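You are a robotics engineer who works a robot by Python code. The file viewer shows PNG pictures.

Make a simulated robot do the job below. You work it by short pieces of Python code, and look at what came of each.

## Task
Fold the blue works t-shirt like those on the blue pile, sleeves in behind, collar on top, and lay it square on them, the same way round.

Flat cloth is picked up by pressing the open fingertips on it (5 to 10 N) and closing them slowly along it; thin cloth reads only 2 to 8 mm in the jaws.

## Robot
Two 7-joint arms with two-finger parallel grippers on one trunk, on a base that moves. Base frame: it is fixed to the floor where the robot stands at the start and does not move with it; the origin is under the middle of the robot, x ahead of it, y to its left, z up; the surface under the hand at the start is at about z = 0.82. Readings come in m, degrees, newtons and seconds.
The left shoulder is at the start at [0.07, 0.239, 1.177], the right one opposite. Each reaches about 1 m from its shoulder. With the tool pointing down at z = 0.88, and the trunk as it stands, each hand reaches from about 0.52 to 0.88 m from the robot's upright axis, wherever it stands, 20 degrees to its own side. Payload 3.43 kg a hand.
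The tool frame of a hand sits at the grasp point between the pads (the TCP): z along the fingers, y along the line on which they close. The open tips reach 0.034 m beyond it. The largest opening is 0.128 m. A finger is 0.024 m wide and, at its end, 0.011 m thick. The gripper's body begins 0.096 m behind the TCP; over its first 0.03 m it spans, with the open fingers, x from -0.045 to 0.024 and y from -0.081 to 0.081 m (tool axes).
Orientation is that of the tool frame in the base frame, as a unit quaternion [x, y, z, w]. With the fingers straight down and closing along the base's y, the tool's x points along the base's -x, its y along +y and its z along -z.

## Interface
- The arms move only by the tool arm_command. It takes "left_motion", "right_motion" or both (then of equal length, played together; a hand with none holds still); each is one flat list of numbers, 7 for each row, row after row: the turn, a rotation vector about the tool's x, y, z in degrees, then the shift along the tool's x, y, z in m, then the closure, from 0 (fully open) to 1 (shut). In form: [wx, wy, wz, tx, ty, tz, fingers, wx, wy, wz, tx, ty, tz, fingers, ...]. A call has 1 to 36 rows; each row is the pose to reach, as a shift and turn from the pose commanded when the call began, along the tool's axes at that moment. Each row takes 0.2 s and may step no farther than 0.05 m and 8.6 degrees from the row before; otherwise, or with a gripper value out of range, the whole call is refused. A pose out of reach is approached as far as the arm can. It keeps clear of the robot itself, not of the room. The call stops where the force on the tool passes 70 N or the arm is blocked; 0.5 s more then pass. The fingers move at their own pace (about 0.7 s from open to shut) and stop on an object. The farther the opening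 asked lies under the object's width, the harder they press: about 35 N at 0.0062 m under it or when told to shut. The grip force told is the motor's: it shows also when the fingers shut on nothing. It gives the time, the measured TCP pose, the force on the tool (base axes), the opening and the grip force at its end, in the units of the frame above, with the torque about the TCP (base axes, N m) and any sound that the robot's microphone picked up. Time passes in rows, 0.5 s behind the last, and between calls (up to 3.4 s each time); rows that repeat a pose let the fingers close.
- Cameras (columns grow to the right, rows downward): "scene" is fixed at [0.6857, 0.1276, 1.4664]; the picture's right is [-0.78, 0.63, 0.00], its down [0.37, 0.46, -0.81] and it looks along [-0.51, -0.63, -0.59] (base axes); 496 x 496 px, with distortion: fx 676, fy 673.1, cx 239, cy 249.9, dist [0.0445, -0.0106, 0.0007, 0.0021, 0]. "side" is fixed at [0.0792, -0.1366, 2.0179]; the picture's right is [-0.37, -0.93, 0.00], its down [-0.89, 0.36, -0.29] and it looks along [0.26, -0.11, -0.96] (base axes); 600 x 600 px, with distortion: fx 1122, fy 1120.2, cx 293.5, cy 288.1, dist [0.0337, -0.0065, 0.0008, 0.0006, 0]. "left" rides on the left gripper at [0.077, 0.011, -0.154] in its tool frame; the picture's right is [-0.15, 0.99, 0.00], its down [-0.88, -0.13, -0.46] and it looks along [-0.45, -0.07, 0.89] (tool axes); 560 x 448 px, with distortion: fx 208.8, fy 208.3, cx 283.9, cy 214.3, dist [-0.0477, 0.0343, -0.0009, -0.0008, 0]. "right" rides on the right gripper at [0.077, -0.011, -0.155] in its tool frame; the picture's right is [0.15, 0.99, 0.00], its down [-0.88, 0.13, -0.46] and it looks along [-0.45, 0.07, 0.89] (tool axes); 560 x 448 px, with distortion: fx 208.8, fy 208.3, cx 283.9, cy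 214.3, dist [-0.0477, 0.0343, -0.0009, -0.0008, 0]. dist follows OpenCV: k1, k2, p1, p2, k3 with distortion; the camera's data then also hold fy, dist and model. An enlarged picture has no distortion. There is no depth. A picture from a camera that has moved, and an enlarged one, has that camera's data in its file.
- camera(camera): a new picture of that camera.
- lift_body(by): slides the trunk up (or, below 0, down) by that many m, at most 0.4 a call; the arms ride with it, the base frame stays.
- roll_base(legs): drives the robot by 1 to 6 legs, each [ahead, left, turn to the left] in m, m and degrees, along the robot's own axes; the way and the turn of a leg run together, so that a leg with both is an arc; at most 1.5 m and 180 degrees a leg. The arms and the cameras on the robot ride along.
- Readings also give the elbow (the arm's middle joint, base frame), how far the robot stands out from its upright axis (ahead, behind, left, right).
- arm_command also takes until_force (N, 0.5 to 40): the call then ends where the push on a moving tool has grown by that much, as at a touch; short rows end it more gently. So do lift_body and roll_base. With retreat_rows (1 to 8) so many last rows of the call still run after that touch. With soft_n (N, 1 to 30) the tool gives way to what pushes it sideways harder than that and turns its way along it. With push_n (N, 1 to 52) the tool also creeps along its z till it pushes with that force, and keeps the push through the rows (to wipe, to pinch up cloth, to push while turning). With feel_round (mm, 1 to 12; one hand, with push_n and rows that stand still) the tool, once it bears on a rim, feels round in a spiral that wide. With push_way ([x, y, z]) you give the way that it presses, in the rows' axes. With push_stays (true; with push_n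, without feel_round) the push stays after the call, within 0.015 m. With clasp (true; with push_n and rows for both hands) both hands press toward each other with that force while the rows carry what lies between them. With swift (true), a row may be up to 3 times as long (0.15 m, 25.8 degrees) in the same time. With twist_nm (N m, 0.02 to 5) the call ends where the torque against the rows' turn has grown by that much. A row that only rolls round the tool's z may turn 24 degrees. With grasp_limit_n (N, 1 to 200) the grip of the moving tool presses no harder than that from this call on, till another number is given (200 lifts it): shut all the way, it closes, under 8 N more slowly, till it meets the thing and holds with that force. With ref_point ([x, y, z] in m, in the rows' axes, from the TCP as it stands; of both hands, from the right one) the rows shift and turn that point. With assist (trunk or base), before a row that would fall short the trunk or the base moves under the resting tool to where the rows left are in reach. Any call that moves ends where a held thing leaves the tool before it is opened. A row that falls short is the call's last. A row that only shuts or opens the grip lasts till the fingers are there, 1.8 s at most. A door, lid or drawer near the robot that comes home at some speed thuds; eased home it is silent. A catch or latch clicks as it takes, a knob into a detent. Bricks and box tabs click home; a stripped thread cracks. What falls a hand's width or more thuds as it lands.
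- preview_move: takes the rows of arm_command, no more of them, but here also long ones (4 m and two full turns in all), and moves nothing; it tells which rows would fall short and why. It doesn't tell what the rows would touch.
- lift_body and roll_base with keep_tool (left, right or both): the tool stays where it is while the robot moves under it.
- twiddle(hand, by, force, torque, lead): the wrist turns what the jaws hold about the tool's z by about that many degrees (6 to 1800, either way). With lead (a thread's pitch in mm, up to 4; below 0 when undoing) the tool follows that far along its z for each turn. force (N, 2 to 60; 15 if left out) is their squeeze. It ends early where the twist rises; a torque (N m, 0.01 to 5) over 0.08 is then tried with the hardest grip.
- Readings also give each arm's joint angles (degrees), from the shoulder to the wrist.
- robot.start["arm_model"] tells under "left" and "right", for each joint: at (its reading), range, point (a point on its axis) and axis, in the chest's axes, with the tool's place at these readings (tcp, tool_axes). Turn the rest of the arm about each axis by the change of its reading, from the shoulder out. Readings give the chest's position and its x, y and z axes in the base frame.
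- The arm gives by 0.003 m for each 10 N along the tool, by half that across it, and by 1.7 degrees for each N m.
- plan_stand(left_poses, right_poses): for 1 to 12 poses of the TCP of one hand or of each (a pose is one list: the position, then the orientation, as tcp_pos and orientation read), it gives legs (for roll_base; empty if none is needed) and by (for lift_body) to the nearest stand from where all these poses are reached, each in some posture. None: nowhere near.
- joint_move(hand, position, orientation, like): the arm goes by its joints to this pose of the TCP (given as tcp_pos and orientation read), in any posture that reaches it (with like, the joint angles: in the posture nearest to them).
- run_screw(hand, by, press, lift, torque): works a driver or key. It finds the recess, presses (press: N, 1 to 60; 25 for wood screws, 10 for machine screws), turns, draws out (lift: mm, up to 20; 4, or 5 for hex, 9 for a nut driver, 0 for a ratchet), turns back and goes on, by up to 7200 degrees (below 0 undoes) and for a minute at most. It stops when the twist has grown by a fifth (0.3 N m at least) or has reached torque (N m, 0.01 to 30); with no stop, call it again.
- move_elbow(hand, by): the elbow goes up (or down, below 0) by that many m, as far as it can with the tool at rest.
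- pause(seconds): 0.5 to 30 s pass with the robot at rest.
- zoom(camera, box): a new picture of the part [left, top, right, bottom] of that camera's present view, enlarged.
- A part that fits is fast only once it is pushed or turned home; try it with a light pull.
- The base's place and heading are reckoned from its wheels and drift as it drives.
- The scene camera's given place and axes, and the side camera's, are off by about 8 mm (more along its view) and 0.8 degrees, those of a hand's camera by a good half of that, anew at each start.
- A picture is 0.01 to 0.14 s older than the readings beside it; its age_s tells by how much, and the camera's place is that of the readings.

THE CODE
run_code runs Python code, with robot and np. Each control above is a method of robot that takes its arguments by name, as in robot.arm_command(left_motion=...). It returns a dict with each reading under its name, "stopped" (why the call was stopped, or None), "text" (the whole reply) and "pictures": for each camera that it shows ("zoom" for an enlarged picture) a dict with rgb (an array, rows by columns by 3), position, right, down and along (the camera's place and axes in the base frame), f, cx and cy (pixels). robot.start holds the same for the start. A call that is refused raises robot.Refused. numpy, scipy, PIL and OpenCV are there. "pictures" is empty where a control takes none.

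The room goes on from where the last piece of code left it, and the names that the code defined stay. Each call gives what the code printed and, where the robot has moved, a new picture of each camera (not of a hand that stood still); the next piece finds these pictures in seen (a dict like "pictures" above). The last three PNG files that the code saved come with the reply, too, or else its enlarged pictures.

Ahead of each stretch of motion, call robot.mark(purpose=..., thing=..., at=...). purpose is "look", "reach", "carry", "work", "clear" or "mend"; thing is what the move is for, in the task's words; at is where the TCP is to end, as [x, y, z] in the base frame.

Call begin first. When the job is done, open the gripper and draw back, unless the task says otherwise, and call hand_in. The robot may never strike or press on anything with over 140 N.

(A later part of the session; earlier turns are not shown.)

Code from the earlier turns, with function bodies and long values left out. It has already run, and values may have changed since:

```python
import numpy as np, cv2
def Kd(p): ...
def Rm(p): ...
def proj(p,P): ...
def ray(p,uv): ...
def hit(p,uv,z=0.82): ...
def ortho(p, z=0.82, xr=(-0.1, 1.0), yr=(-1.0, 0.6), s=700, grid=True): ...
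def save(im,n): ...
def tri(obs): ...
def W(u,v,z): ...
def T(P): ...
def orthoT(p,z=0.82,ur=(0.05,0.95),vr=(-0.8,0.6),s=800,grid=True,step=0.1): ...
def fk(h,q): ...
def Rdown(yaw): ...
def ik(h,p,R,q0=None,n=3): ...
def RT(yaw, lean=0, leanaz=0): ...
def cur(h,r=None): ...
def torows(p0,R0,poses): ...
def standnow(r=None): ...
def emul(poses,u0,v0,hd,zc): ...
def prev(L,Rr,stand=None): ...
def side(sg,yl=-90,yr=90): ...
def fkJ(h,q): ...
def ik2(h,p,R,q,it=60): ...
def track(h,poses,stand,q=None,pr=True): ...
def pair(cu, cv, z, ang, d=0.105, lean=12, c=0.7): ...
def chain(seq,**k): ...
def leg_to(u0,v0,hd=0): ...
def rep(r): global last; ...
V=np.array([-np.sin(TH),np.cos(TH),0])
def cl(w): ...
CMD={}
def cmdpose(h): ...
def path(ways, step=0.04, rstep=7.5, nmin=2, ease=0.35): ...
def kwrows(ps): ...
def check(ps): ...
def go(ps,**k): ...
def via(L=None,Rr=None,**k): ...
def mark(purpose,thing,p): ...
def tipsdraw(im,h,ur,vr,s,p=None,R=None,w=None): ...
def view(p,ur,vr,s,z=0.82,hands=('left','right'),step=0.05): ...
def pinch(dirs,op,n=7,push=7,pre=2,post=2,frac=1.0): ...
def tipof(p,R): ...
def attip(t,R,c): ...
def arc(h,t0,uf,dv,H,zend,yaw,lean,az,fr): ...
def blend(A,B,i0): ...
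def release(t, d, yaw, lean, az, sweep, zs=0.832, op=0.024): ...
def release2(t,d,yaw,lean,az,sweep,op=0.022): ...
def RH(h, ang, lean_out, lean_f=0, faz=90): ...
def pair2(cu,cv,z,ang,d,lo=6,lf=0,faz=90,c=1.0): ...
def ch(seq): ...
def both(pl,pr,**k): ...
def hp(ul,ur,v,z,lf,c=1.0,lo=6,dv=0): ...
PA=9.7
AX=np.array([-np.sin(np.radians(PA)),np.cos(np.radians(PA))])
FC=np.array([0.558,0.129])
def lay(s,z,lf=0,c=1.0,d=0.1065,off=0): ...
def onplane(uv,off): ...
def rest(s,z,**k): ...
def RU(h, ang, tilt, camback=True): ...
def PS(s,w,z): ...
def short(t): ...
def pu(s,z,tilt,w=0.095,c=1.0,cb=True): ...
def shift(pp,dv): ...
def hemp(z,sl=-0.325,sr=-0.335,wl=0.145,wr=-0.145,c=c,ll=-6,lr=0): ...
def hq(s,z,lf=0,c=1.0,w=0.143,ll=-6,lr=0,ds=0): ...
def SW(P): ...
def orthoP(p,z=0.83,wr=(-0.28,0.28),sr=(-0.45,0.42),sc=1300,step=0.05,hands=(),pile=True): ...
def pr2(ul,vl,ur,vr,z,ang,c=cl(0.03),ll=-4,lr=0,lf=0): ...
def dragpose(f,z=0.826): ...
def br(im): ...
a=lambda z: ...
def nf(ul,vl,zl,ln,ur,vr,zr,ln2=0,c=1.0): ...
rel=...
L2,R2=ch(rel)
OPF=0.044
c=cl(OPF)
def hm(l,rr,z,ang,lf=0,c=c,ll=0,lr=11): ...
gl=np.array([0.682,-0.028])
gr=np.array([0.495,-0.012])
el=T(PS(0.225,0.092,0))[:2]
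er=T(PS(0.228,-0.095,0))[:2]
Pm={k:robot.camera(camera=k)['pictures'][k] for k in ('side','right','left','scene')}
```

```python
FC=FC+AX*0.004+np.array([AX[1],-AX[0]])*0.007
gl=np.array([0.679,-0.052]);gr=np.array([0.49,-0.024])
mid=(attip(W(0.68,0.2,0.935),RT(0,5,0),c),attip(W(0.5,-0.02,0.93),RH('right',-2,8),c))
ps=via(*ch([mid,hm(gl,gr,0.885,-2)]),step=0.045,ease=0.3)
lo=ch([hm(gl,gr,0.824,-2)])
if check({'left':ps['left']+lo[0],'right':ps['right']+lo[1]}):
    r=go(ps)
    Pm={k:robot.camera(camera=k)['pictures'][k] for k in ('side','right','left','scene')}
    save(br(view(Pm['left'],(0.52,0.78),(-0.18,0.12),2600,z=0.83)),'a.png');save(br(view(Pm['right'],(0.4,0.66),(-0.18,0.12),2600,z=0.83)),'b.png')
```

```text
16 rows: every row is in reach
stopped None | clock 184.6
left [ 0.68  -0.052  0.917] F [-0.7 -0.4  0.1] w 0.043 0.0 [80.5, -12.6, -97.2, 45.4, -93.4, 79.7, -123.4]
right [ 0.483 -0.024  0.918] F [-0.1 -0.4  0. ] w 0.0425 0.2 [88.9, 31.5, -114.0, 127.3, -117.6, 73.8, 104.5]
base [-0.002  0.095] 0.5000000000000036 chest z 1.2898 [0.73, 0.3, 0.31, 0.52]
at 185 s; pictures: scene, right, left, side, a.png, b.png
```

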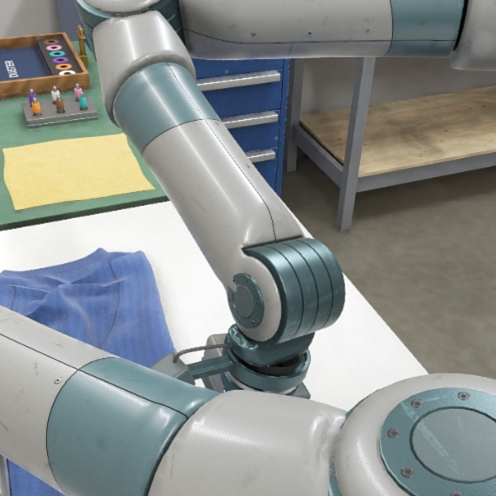

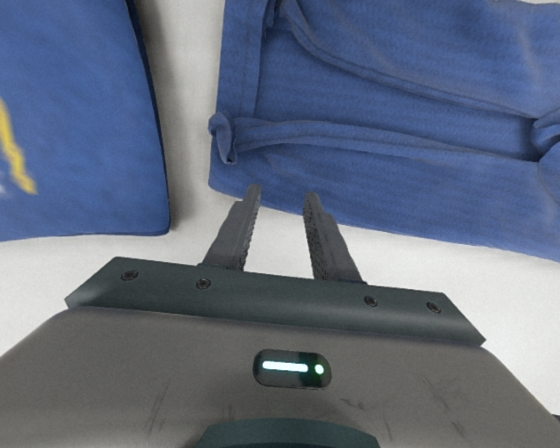

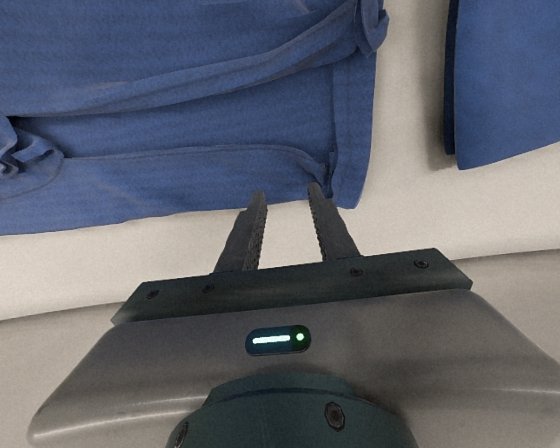

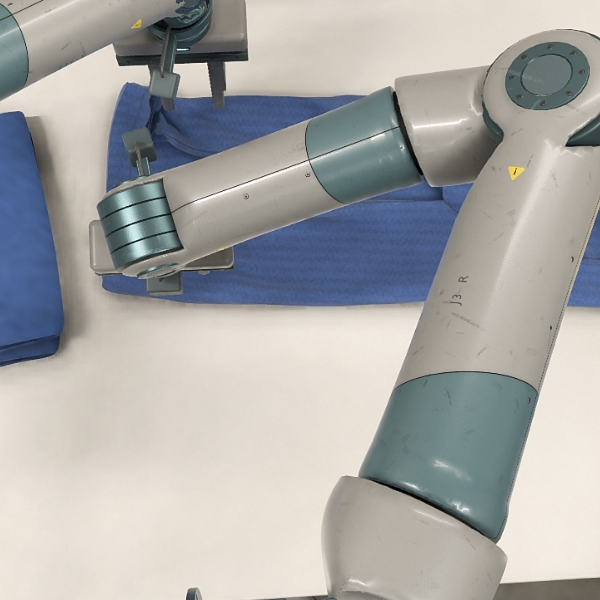

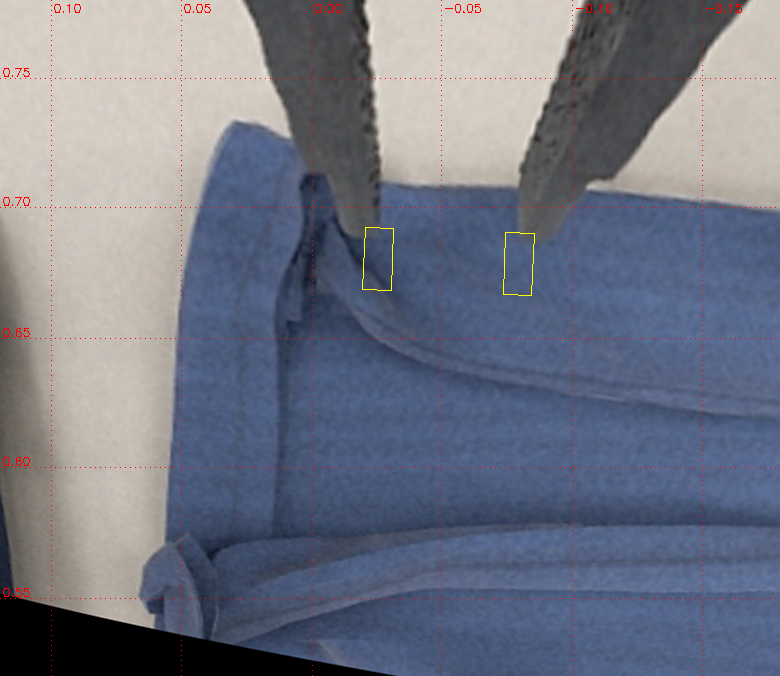

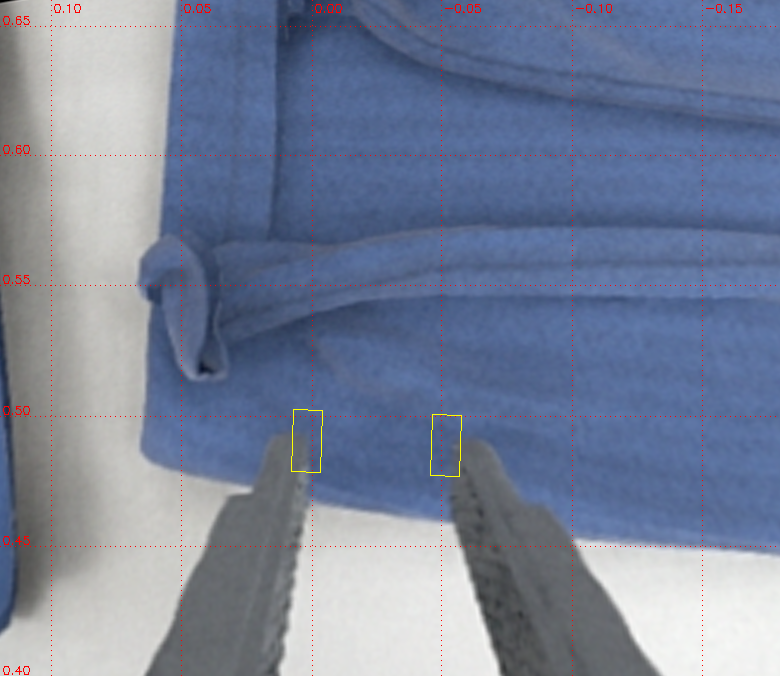

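```python
gl=np.array([0.682,-0.052]);gr=np.array([0.493,-0.026])
r=go(both(*hm(gl,gr,0.846,-2),step=0.018))
r=go(both(*hm(gl,gr,0.817,-2),step=0.0045,ease=0),until_force=3.5)
print(T(tipof(*cur('left'))),T(tipof(*cur('right'))))
mark('work','pinch the hem end of the t-shirt',cur('left')[0]+V*0.015)
r=pinch({'left':V,'right':V},OPF,n=7,pre=4,post=3,push=7,frac=0.7)
print(T(tipof(*cur('left'))),T(tipof(*cur('right'))))
```

```text
stopped None | clock 185.9
left [ 0.682 -0.052  0.879] F [-0.6  0.   0.3] w 0.043 0.0 [77.4, -14.3, -98.3, 40.4, -94.4, 77.2, -126.3]
right [ 0.486 -0.027  0.879] F [ 0. -1.  0.] w 0.0425 0.1 [85.7, 30.9, -116.4, 124.4, -121.7, 71.5, 104.4]
base [-0.002  0.095] 0.5000000000000036 chest z 1.2872 [0.74, 0.3, 0.31, 0.52]
stopped stopped in row 7 (right hand): the force on the tool changed by as much as was asked; the commanded pose now lies on the row's line, as far along as the tool got | clock 187.8
left [ 0.683 -0.052  0.86 ] F [-1.4 -0.3  0.9] w 0.043 0.2 [75.7, -15.6, -98.8, 37.0, -94.7, 76.0, -128.2]
right [ 0.486 -0.027  0.861] F [-0.7  0.4  2.8] w 0.0425 0.2 [83.5, 30.7, -116.7, 122.9, -123.7, 71.0, 104.0]
base [-0.002  0.095] 0.5000000000000036 chest z 1.2871 [0.74, 0.3, 0.31, 0.52]
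[ 0.683 -0.052  0.826] [ 0.493 -0.027  0.828]
stopped None | clock 190.7
left [ 0.682 -0.04   0.859] F [-0.2 -2.2  7.1] w 0.0055 7.1 [75.8, -13.2, -98.9, 40.2, -94.9, 75.8, -127.2]
right [ 0.487 -0.012  0.86 ] F [-0.2 -2.4  6.6] w 0.0055 5.3 [82.8, 28.8, -115.9, 122.1, -124.0, 71.8, 105.1]
base [-0.002  0.095] 0.5000000000000036 chest z 1.2872 [0.74, 0.3, 0.31, 0.5]
[ 0.682 -0.04   0.825] [ 0.493 -0.012  0.827]
at 191 s; pictures: scene, right, left, side
```

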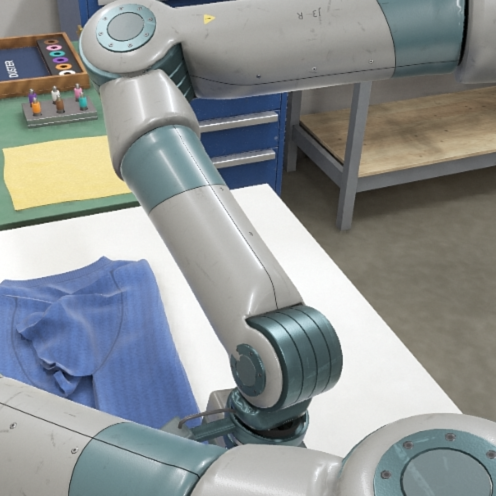

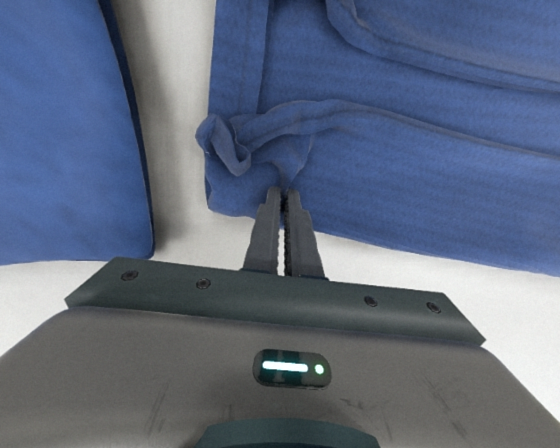

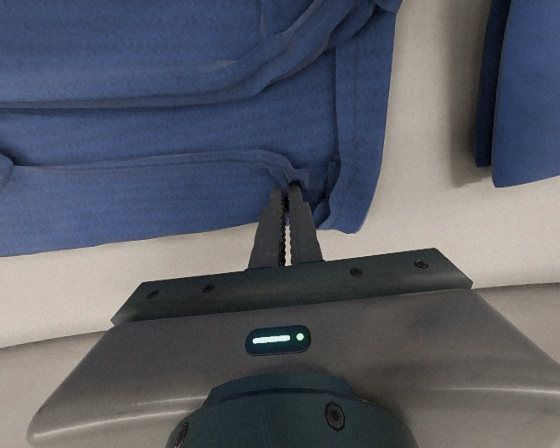

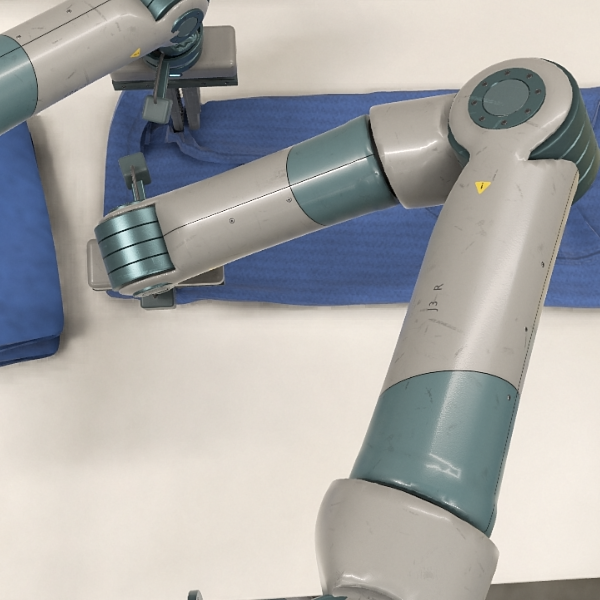

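```python
def hs(s,w,z,ang,lf=0,c=1.0):
    ctr=T(PS(s,w,0))[:2];a=np.radians(ang-1);es=np.array([-np.sin(a),np.cos(a)]);ew=np.array([np.cos(a),np.sin(a)])
    return hm(ctr+es*-0.009+ew*0.099,ctr+es*0.009-ew*0.091,z,ang,lf,c)
print(SW(W(0.5835,-0.026,0)))
seq=[hs(-0.152,-0.005,0.87,0,-3),hs(-0.105,0.012,0.955,5,-10),hs(0.0,0.022,0.985,10,-14),hs(0.10,0.012,0.965,12,-12),hs(0.16,0.002,0.90,11,-6),hs(0.175,0.0,0.872,10.7,-2)]
ps=via(*ch(seq),step=0.026,ease=0.4)
if check(ps):
    mark('carry','lower half of the t-shirt, onto the pile',seq[-1][0][0])
    r=go(ps)
    Pm={k:robot.camera(camera=k)['pictures'][k] for k in ('side','right','left','scene')}
    save(orthoP(Pm['left'],z=0.855,sr=(-0.2,0.42)),'b.png');save(orthoP(Pm['right'],z=0.855,sr=(-0.2,0.42)),'c.png');save(orthoP(Pm['side'],z=0.84,sr=(-0.42,0.12)),'a.png')
```

```text
[-0.161 -0.008  0.   ]
24 rows: every row is in reach
stopped None | clock 196.5
left [0.634 0.317 0.907] F [-1.2  0.   4.5] w 0.0053 6.4 [81.8, 36.0, -99.7, 92.3, -98.7, 77.6, -111.4]
right [0.437 0.3   0.904] F [-0.6 -0.4  4.7] w 0.0035 35.0 [85.4, -11.4, -109.9, 98.7, -109.7, 72.8, 105.5]
base [-0.002  0.095] 0.5000000000000036 chest z 1.2884 [0.69, 0.3, 0.54, 0.31]
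at 197 s; pictures: scene, right, left, side, b.png, c.png, a.png
```

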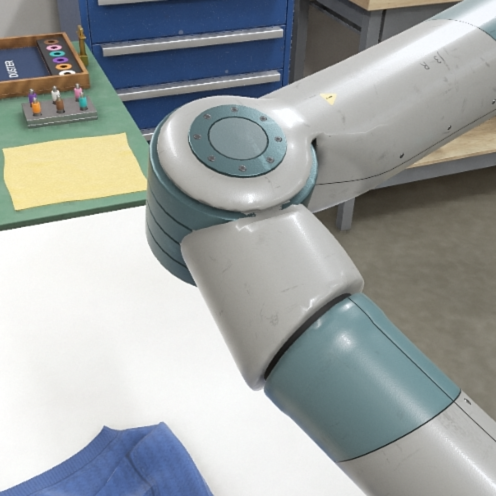

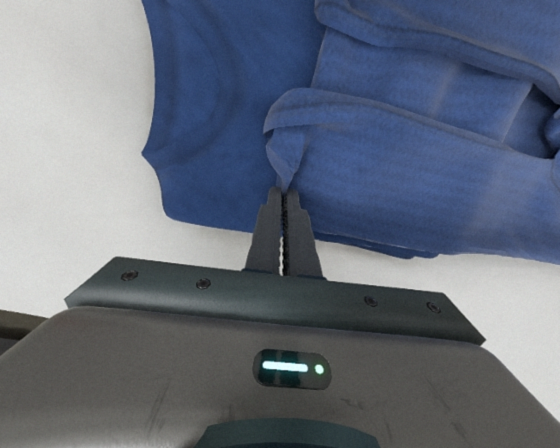

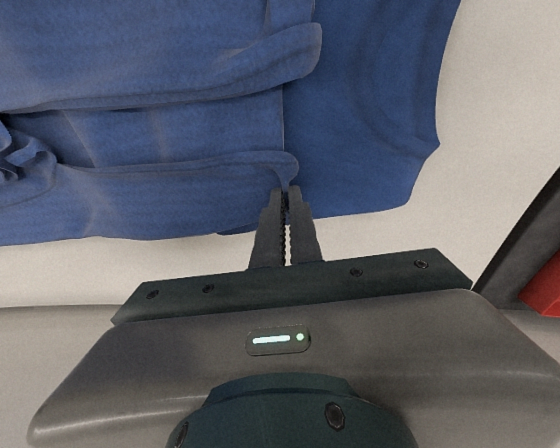

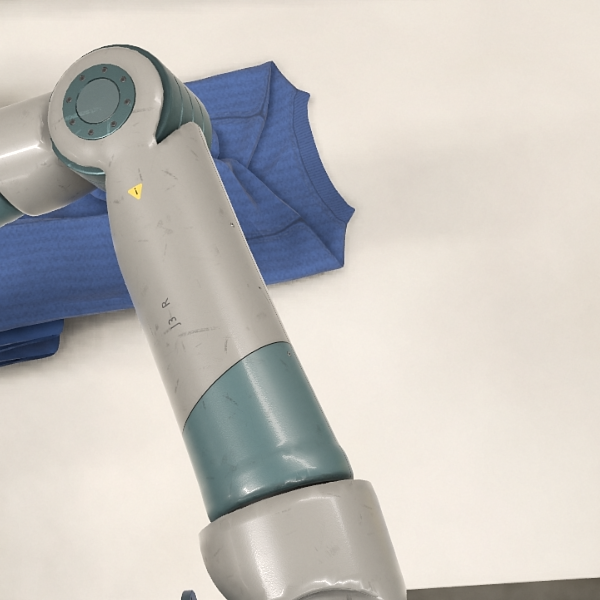

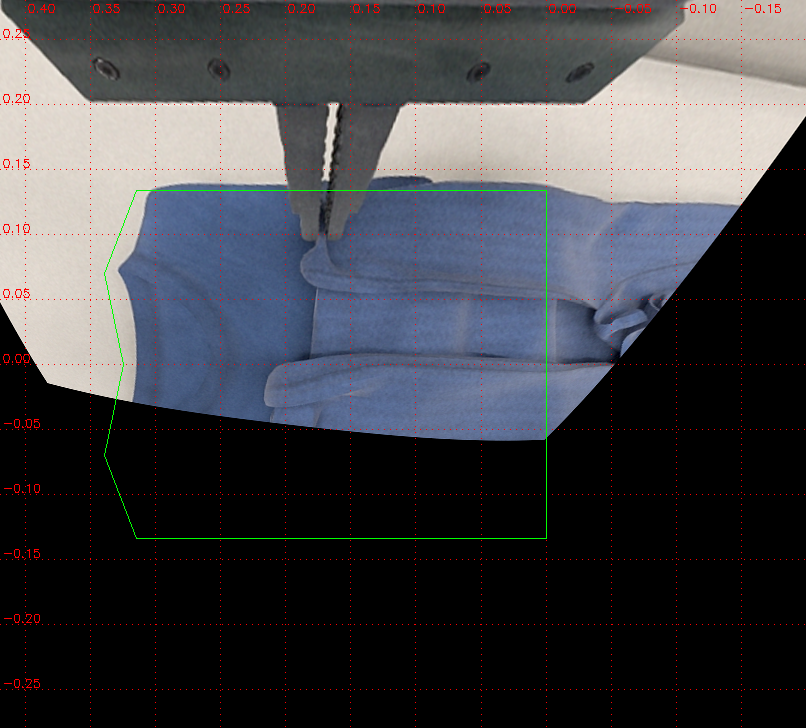

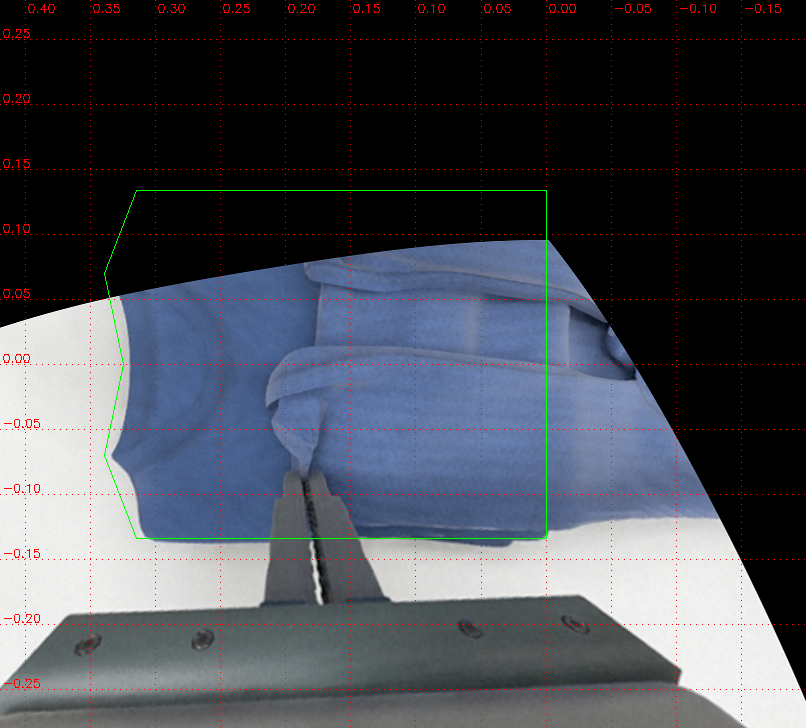

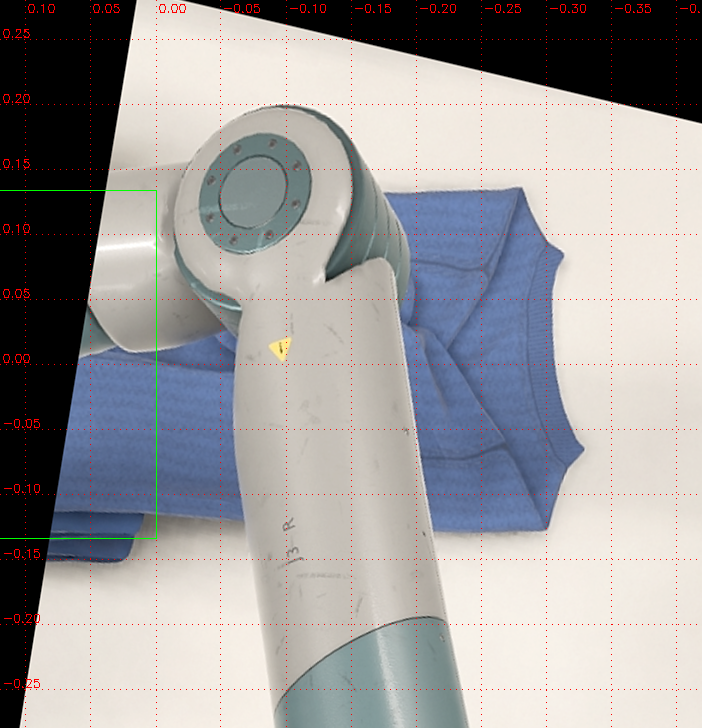

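```python
ps=via(*ch([hs(0.16,0.0,0.905,10.7,-8),hs(0.125,0.0,0.96,10.7,-18),hs(0.11,0,0.985,10.7,-22)]),step=0.024)
if check(ps):
    mark('mend','hem of the t-shirt, folded under',ps['left'][-1][0])
    r=go(ps)
    Pm={k:robot.camera(camera=k)['pictures'][k] for k in ('right','left')}
    save(robot.zoom(camera='left',box=[160,0,440,224])['pictures']['zoom']['rgb'],'a.png')
    save(robot.zoom(camera='right',box=[140,0,420,224])['pictures']['zoom']['rgb'],'b.png')
```

```text
7 rows: every row is in reach
stopped None | clock 199.4
left [0.646 0.239 1.015] F [-0.9  1.6  1.3] w 0.005 5.4 [92.3, 17.5, -101.8, 83.1, -92.3, 100.3, -104.4]
right [0.451 0.223 1.012] F [-0.8 -0.2  0.7] w 0.0035 34.9 [89.6, 11.7, -99.5, 120.4, -111.6, 63.0, 106.1]
base [-0.002  0.095] 0.5000000000000036 chest z 1.2877 [0.72, 0.3, 0.42, 0.37]
at 200 s; pictures: scene, right, left, side, a.png, b.png
```

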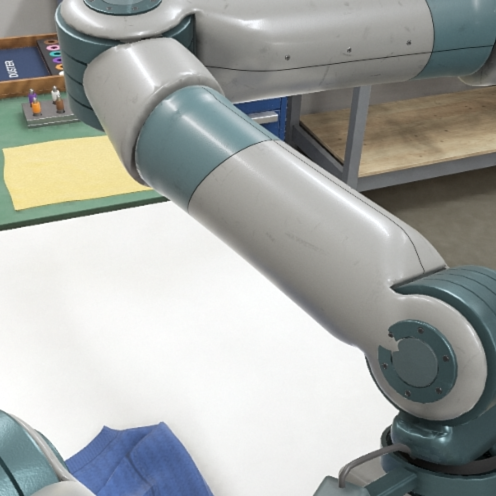

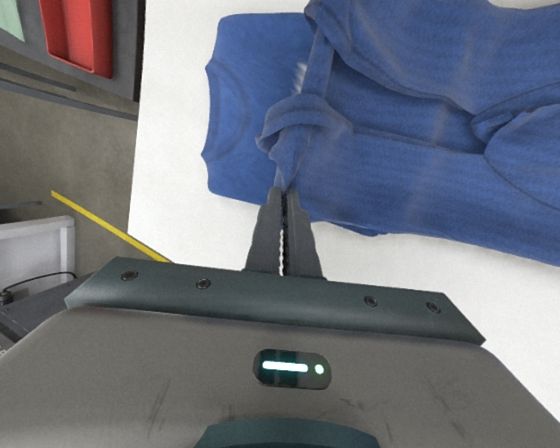

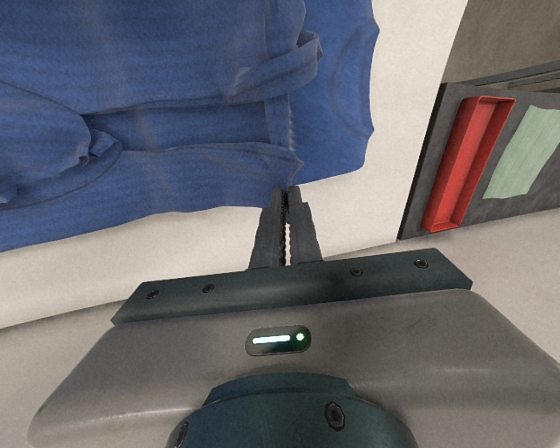

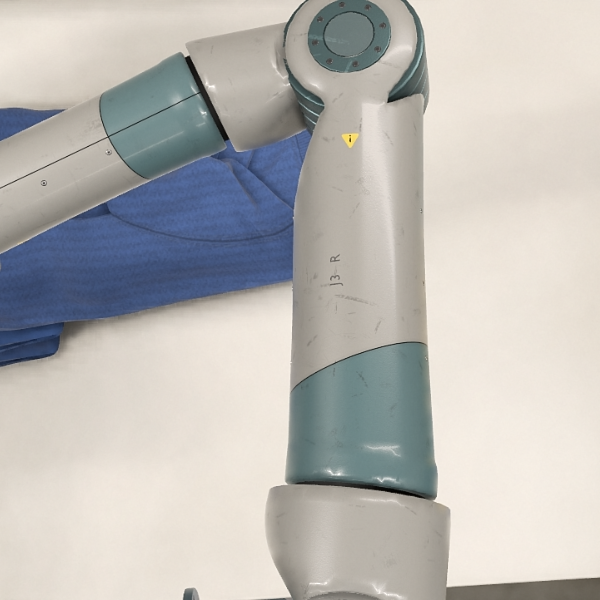

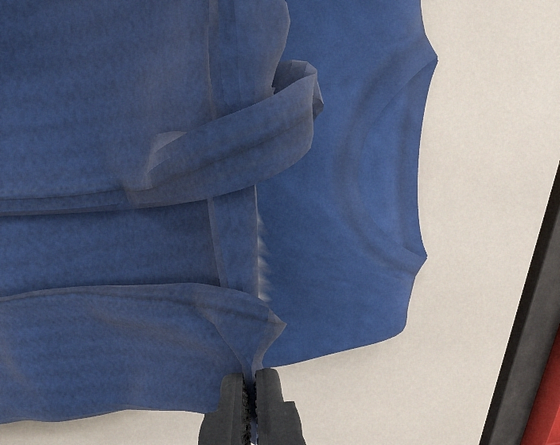

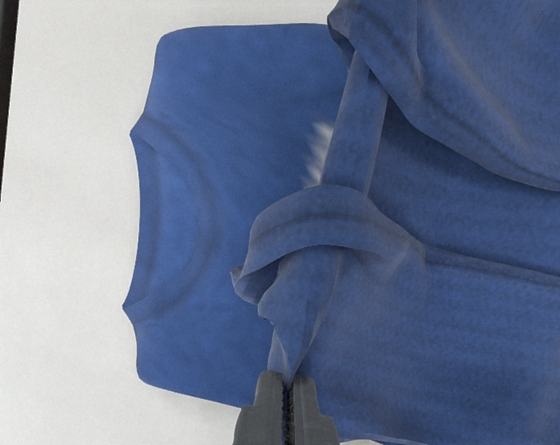

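```python
P15=dict(seen)
for a_,b_ in [((321,50),(256,137)),((318,36),(257,140)),((289,100),(302,85)),((266,100),(326,85))]:
    X,e=tri([(P15['left'],a_),(P15['right'],b_)]);print(SW(X),e)
print(SW(tipof(*cur('left'))),SW(tipof(*cur('right'))),SW(P15['left']['position']),SW(P15['right']['position']))
save(robot.zoom(camera='left',box=[230,0,350,96])['pictures']['zoom']['rgb'],'a.png')
save(robot.zoom(camera='right',box=[260,0,380,96])['pictures']['zoom']['rgb'],'b.png')
```

```text
[ 0.196 -0.032  0.908] [array([-0.8, -0.1]), array([-0.7, -0.3])]
[ 0.178 -0.037  0.934] [array([ 0.5, -0. ]), array([0.4, 0.1])]
[0.125 0.016 0.966] [array([-1.5, -0.3]), array([-1.3, -0.7])]
[0.1   0.014 0.975] [array([-1.6, -0.3]), array([-1.4, -0.7])]
[0.102 0.098 0.983] [ 0.119 -0.09   0.981] [0.041 0.023 1.162] [ 0.055 -0.048  1.171]
at 200 s; pictures: a.png, b.png
```

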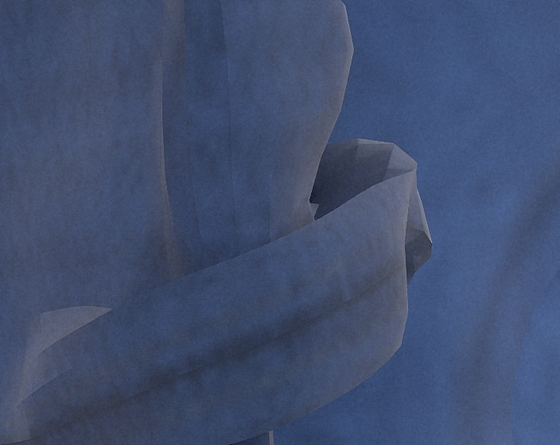

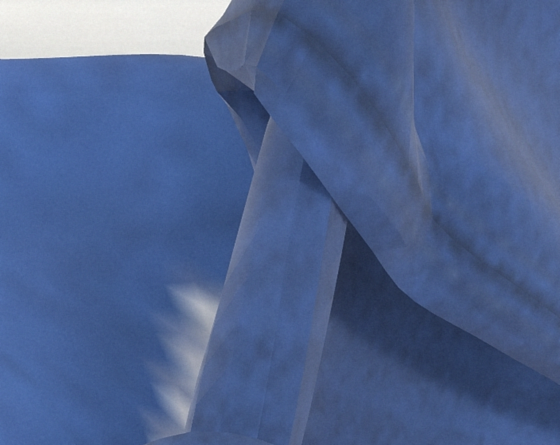

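```python
ps=via(*ch([hs(0.10,0,0.945,10.7,-22),hs(0.06,0,0.912,10.7,-20),hs(0.022,0,0.885,10.7,-16)]),step=0.02)
if check(ps):
    r=go(ps)
    Pm={k:robot.camera(camera=k)['pictures'][k] for k in ('right','left','side')}
    save(orthoP(Pm['left'],z=0.865,sr=(-0.15,0.35),sc=1600,wr=(-0.2,0.2)),'b.png');save(orthoP(Pm['right'],z=0.865,sr=(-0.15,0.35),sc=1600,wr=(-0.2,0.2)),'c.png')
```

```text
8 rows: every row is in reach
stopped None | clock 202.5
left [0.661 0.155 0.915] F [-1.2  1.4  1.4] w 0.0053 6.0 [83.3, 8.1, -102.2, 71.2, -97.0, 90.7, -104.9]
right [0.465 0.139 0.914] F [-1.1  0.6  2.3] w 0.0035 35.0 [83.6, 19.2, -108.6, 120.9, -120.2, 61.5, 101.5]
base [-0.002  0.096] 0.5000000000000036 chest z 1.2882 [0.72, 0.3, 0.35, 0.42]
at 202 s; pictures: scene, right, left, side, b.png, c.png
```

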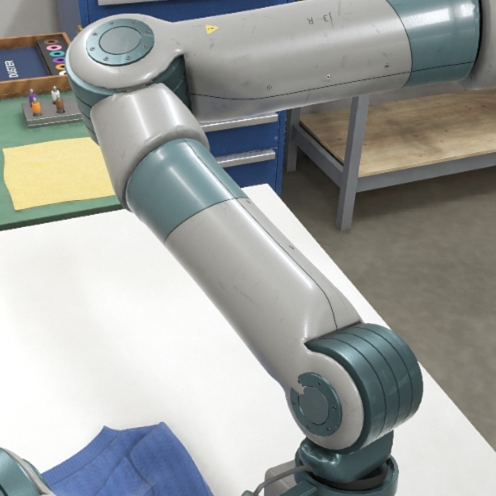

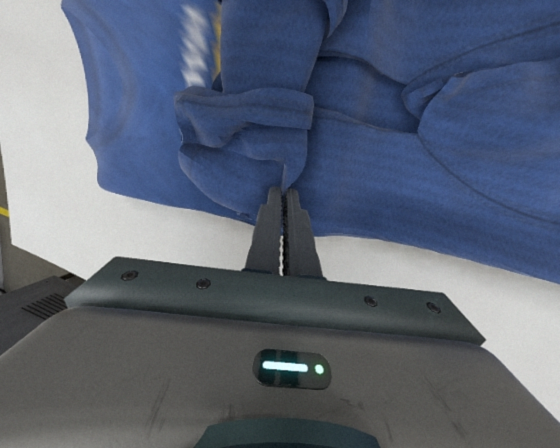

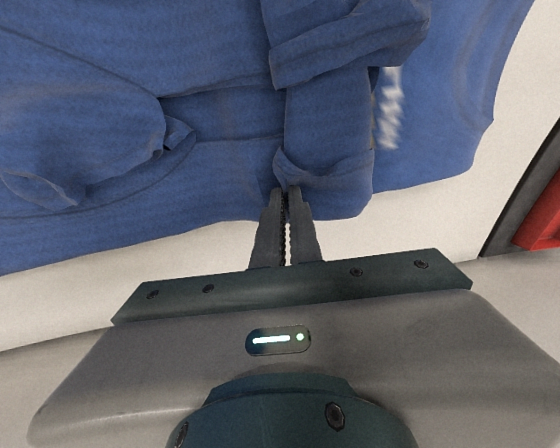

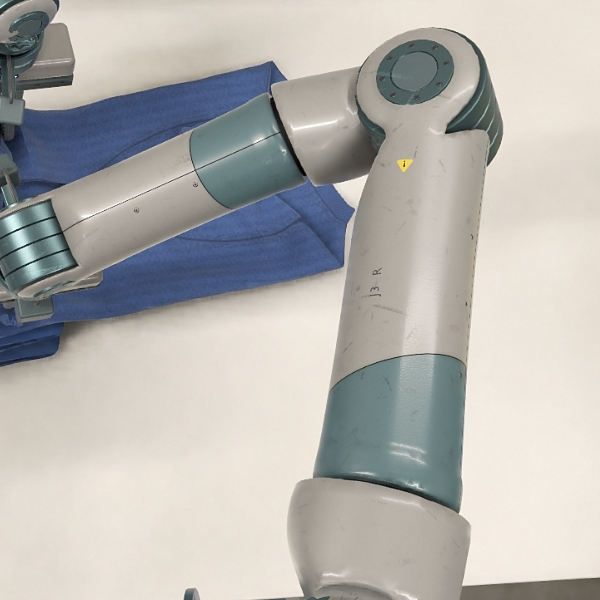

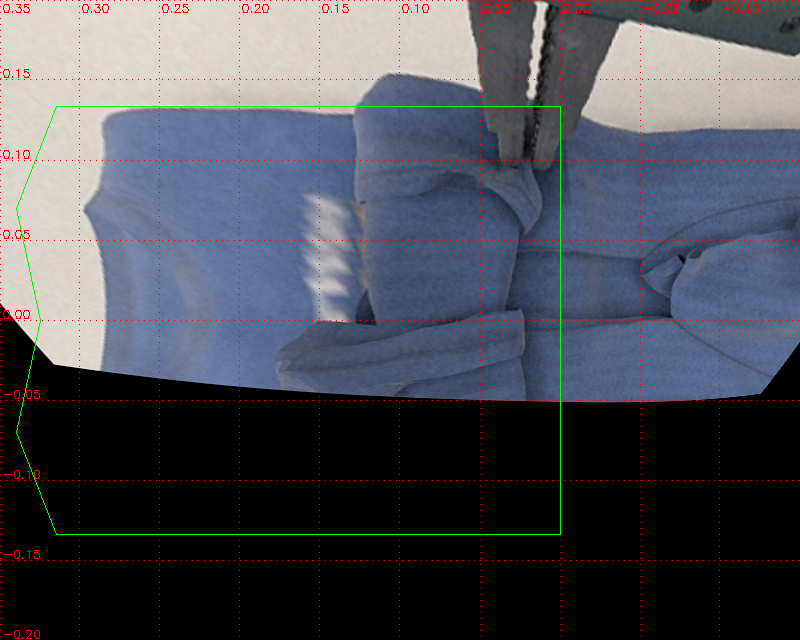

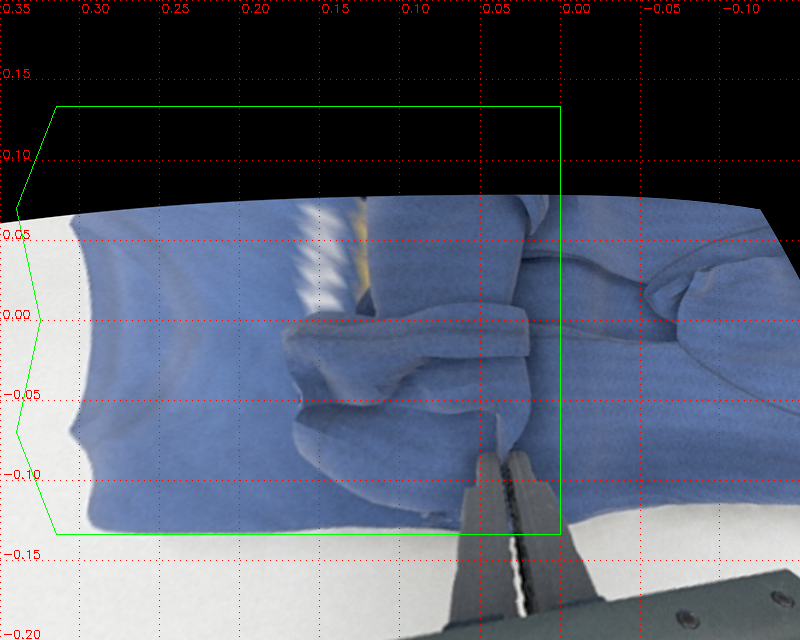

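```python
OPF=0.036;c=cl(OPF)
rel=[hs(0.021,0,0.885,10.7,-16,c=cl(0.016)),hs(0.02,0,0.887,10.7,-16,c=cl(0.03)),hs(0.018,0,0.90,10.7,-15,c=c),hs(0.02,0,0.925,10.7,-11,c=c)]
def hf(sl,wl,sr,wr,z,lf=0,c=c,dz=0): return hm(T(PS(sl,wl,0))[:2],T(PS(sr,wr,0))[:2],z,PA,lf,c)
rel+=[hf(0.05,0.104,0.075,-0.09,0.935,-6),hf(0.08,0.108,0.11,-0.088,0.93,-2),hf(0.092,0.11,0.122,-0.087,0.92,0)]
L2,R2=ch(rel)
if check({'left':L2,'right':R2}):
    mark('mend','front edge of the hem',L2[-1][0])
    r=go({'left':L2,'right':R2})
    Pm={k:robot.camera(camera=k)['pictures'][k] for k in ('right','left','side')}
    save(orthoP(Pm['left'],z=0.868,sr=(-0.1,0.3),sc=2000,wr=(-0.12,0.2),hands=('left','right')),'b.png');save(orthoP(Pm['right'],z=0.868,sr=(-0.1,0.3),sc=2000,wr=(-0.2,0.12),hands=('left','right')),'c.png')
```

```text
7 rows: every row is in reach
Traceback (most recent call last):
  File "code77", line 9, in <module>
    r=go({'left':L2,'right':R2})
  File "code12", line 34, in go
    r=robot.arm_command(**kwrows(ps),**k);rep(r)
Refused: row 5 steps farther than a row can; nothing moved
at 202 s; pictures: scene, side
```

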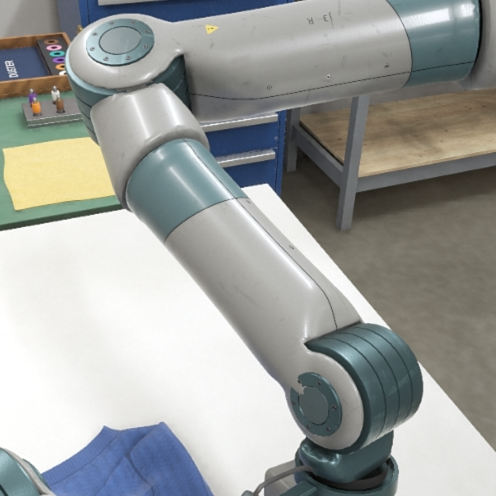

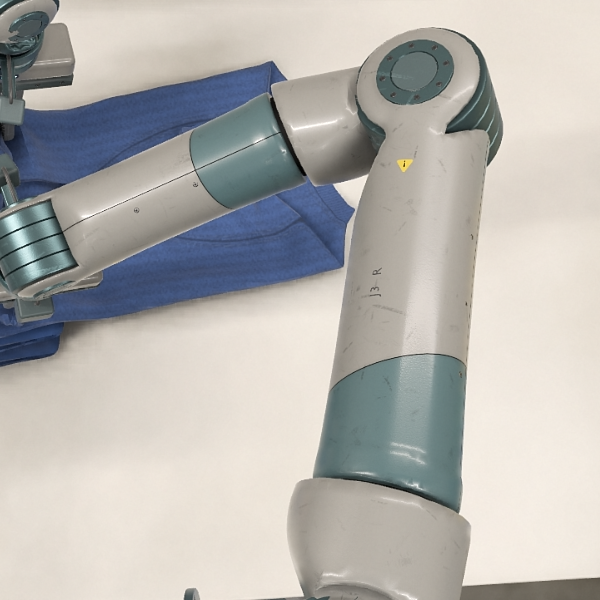

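```python
rel=rel[:4]+[hf(0.028,0.101,0.05,-0.091,0.937,-8),hf(0.055,0.105,0.08,-0.089,0.937,-5),hf(0.08,0.108,0.11,-0.088,0.93,-2),hf(0.092,0.11,0.122,-0.087,0.92,0)]
L2,R2=ch(rel)
r=go({'left':L2,'right':R2})
Pm={k:robot.camera(camera=k)['pictures'][k] for k in ('right','left','side')}
save(orthoP(Pm['left'],z=0.868,sr=(-0.1,0.3),sc=2000,wr=(-0.12,0.2),hands=('left','right')),'b.png');save(orthoP(Pm['right'],z=0.868,sr=(-0.1,0.3),sc=2000,wr=(-0.2,0.12),hands=('left','right')),'c.png')
```

```text
stopped None | clock 204.6
left [0.657 0.244 0.952] F [-1.1 -0.2  0.4] w 0.0362 0.1 [85.0, 28.2, -96.9, 88.1, -94.7, 80.7, -110.3]
right [0.452 0.239 0.95 ] F [-0.2 -1.   0.6] w 0.0355 0.1 [91.2, -4.2, -107.6, 107.4, -105.2, 75.8, 105.8]
base [-0.002  0.095] 0.5000000000000036 chest z 1.2864 [0.71, 0.3, 0.49, 0.3]
at 205 s; pictures: scene, right, left, side, b.png, c.png
```

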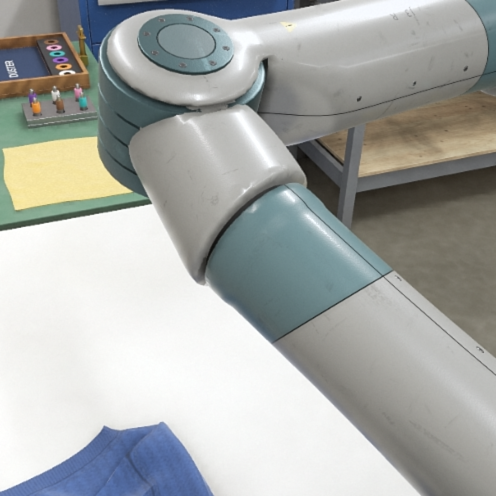

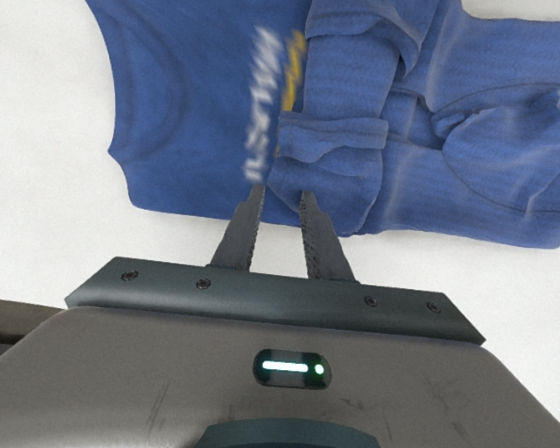

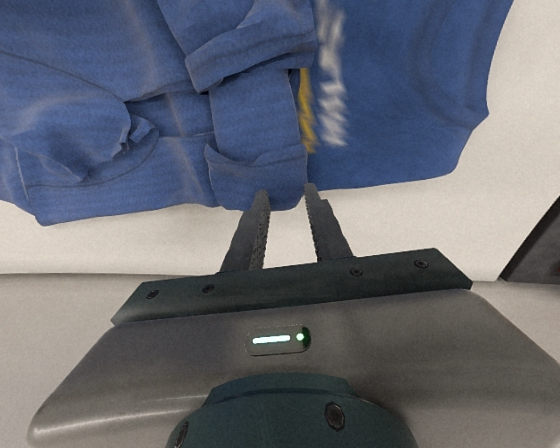

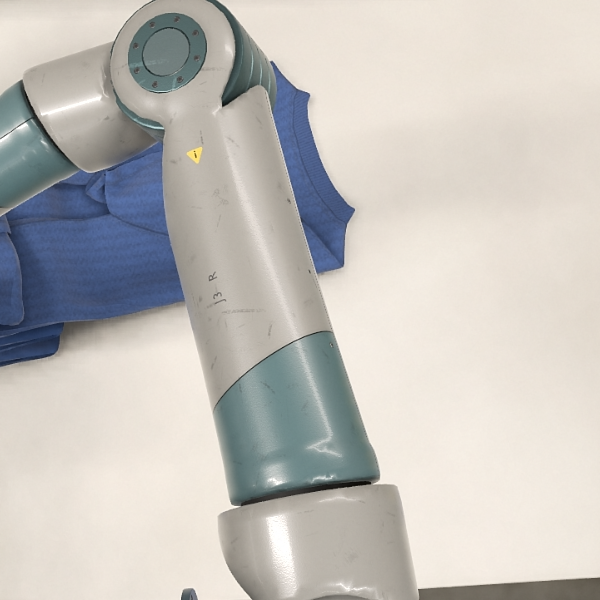

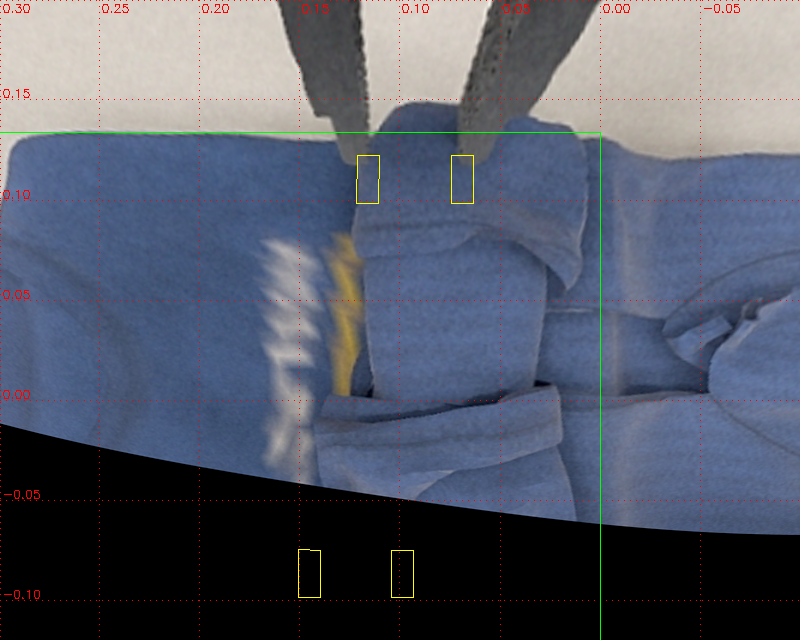

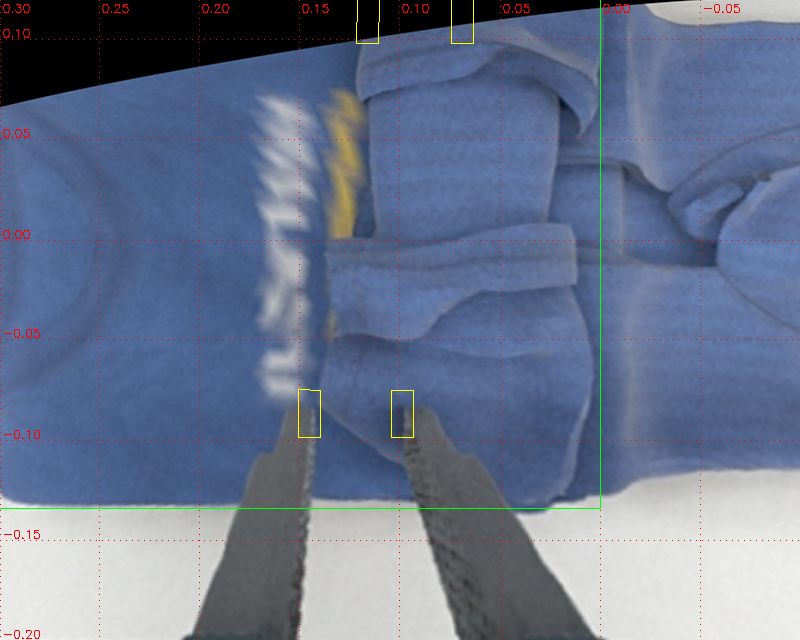

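```python
pics={}
for n in ['scene','side','left','right']:
    r=robot.camera(camera=n);pics[n]=r['pictures'][n]
z=robot.zoom(camera='side',box=[0,0,600,600])['pictures']['zoom']
save(orthoP(pics['side'],0.855,hands=('left','right')),'a.png')
save(np.vstack([orthoP(pics['left'],0.86,wr=(-0.2,0.22),sr=(-0.15,0.42),sc=1500,hands=('left','right')),orthoP(pics['right'],0.86,wr=(-0.2,0.22),sr=(-0.15,0.42),sc=1500,hands=('left','right'))]),'b.png')
save(cv2.resize(br(pics['scene']['rgb']),None,fx=2,fy=2,interpolation=cv2.INTER_CUBIC),'c.png')
for h in ('left','right'): print(h,SW(tipof(*cur(h))))
```

```text
left [0.093 0.11  0.918]
right [ 0.122 -0.087  0.916]
at 205 s; pictures: a.png, b.png, c.png
```

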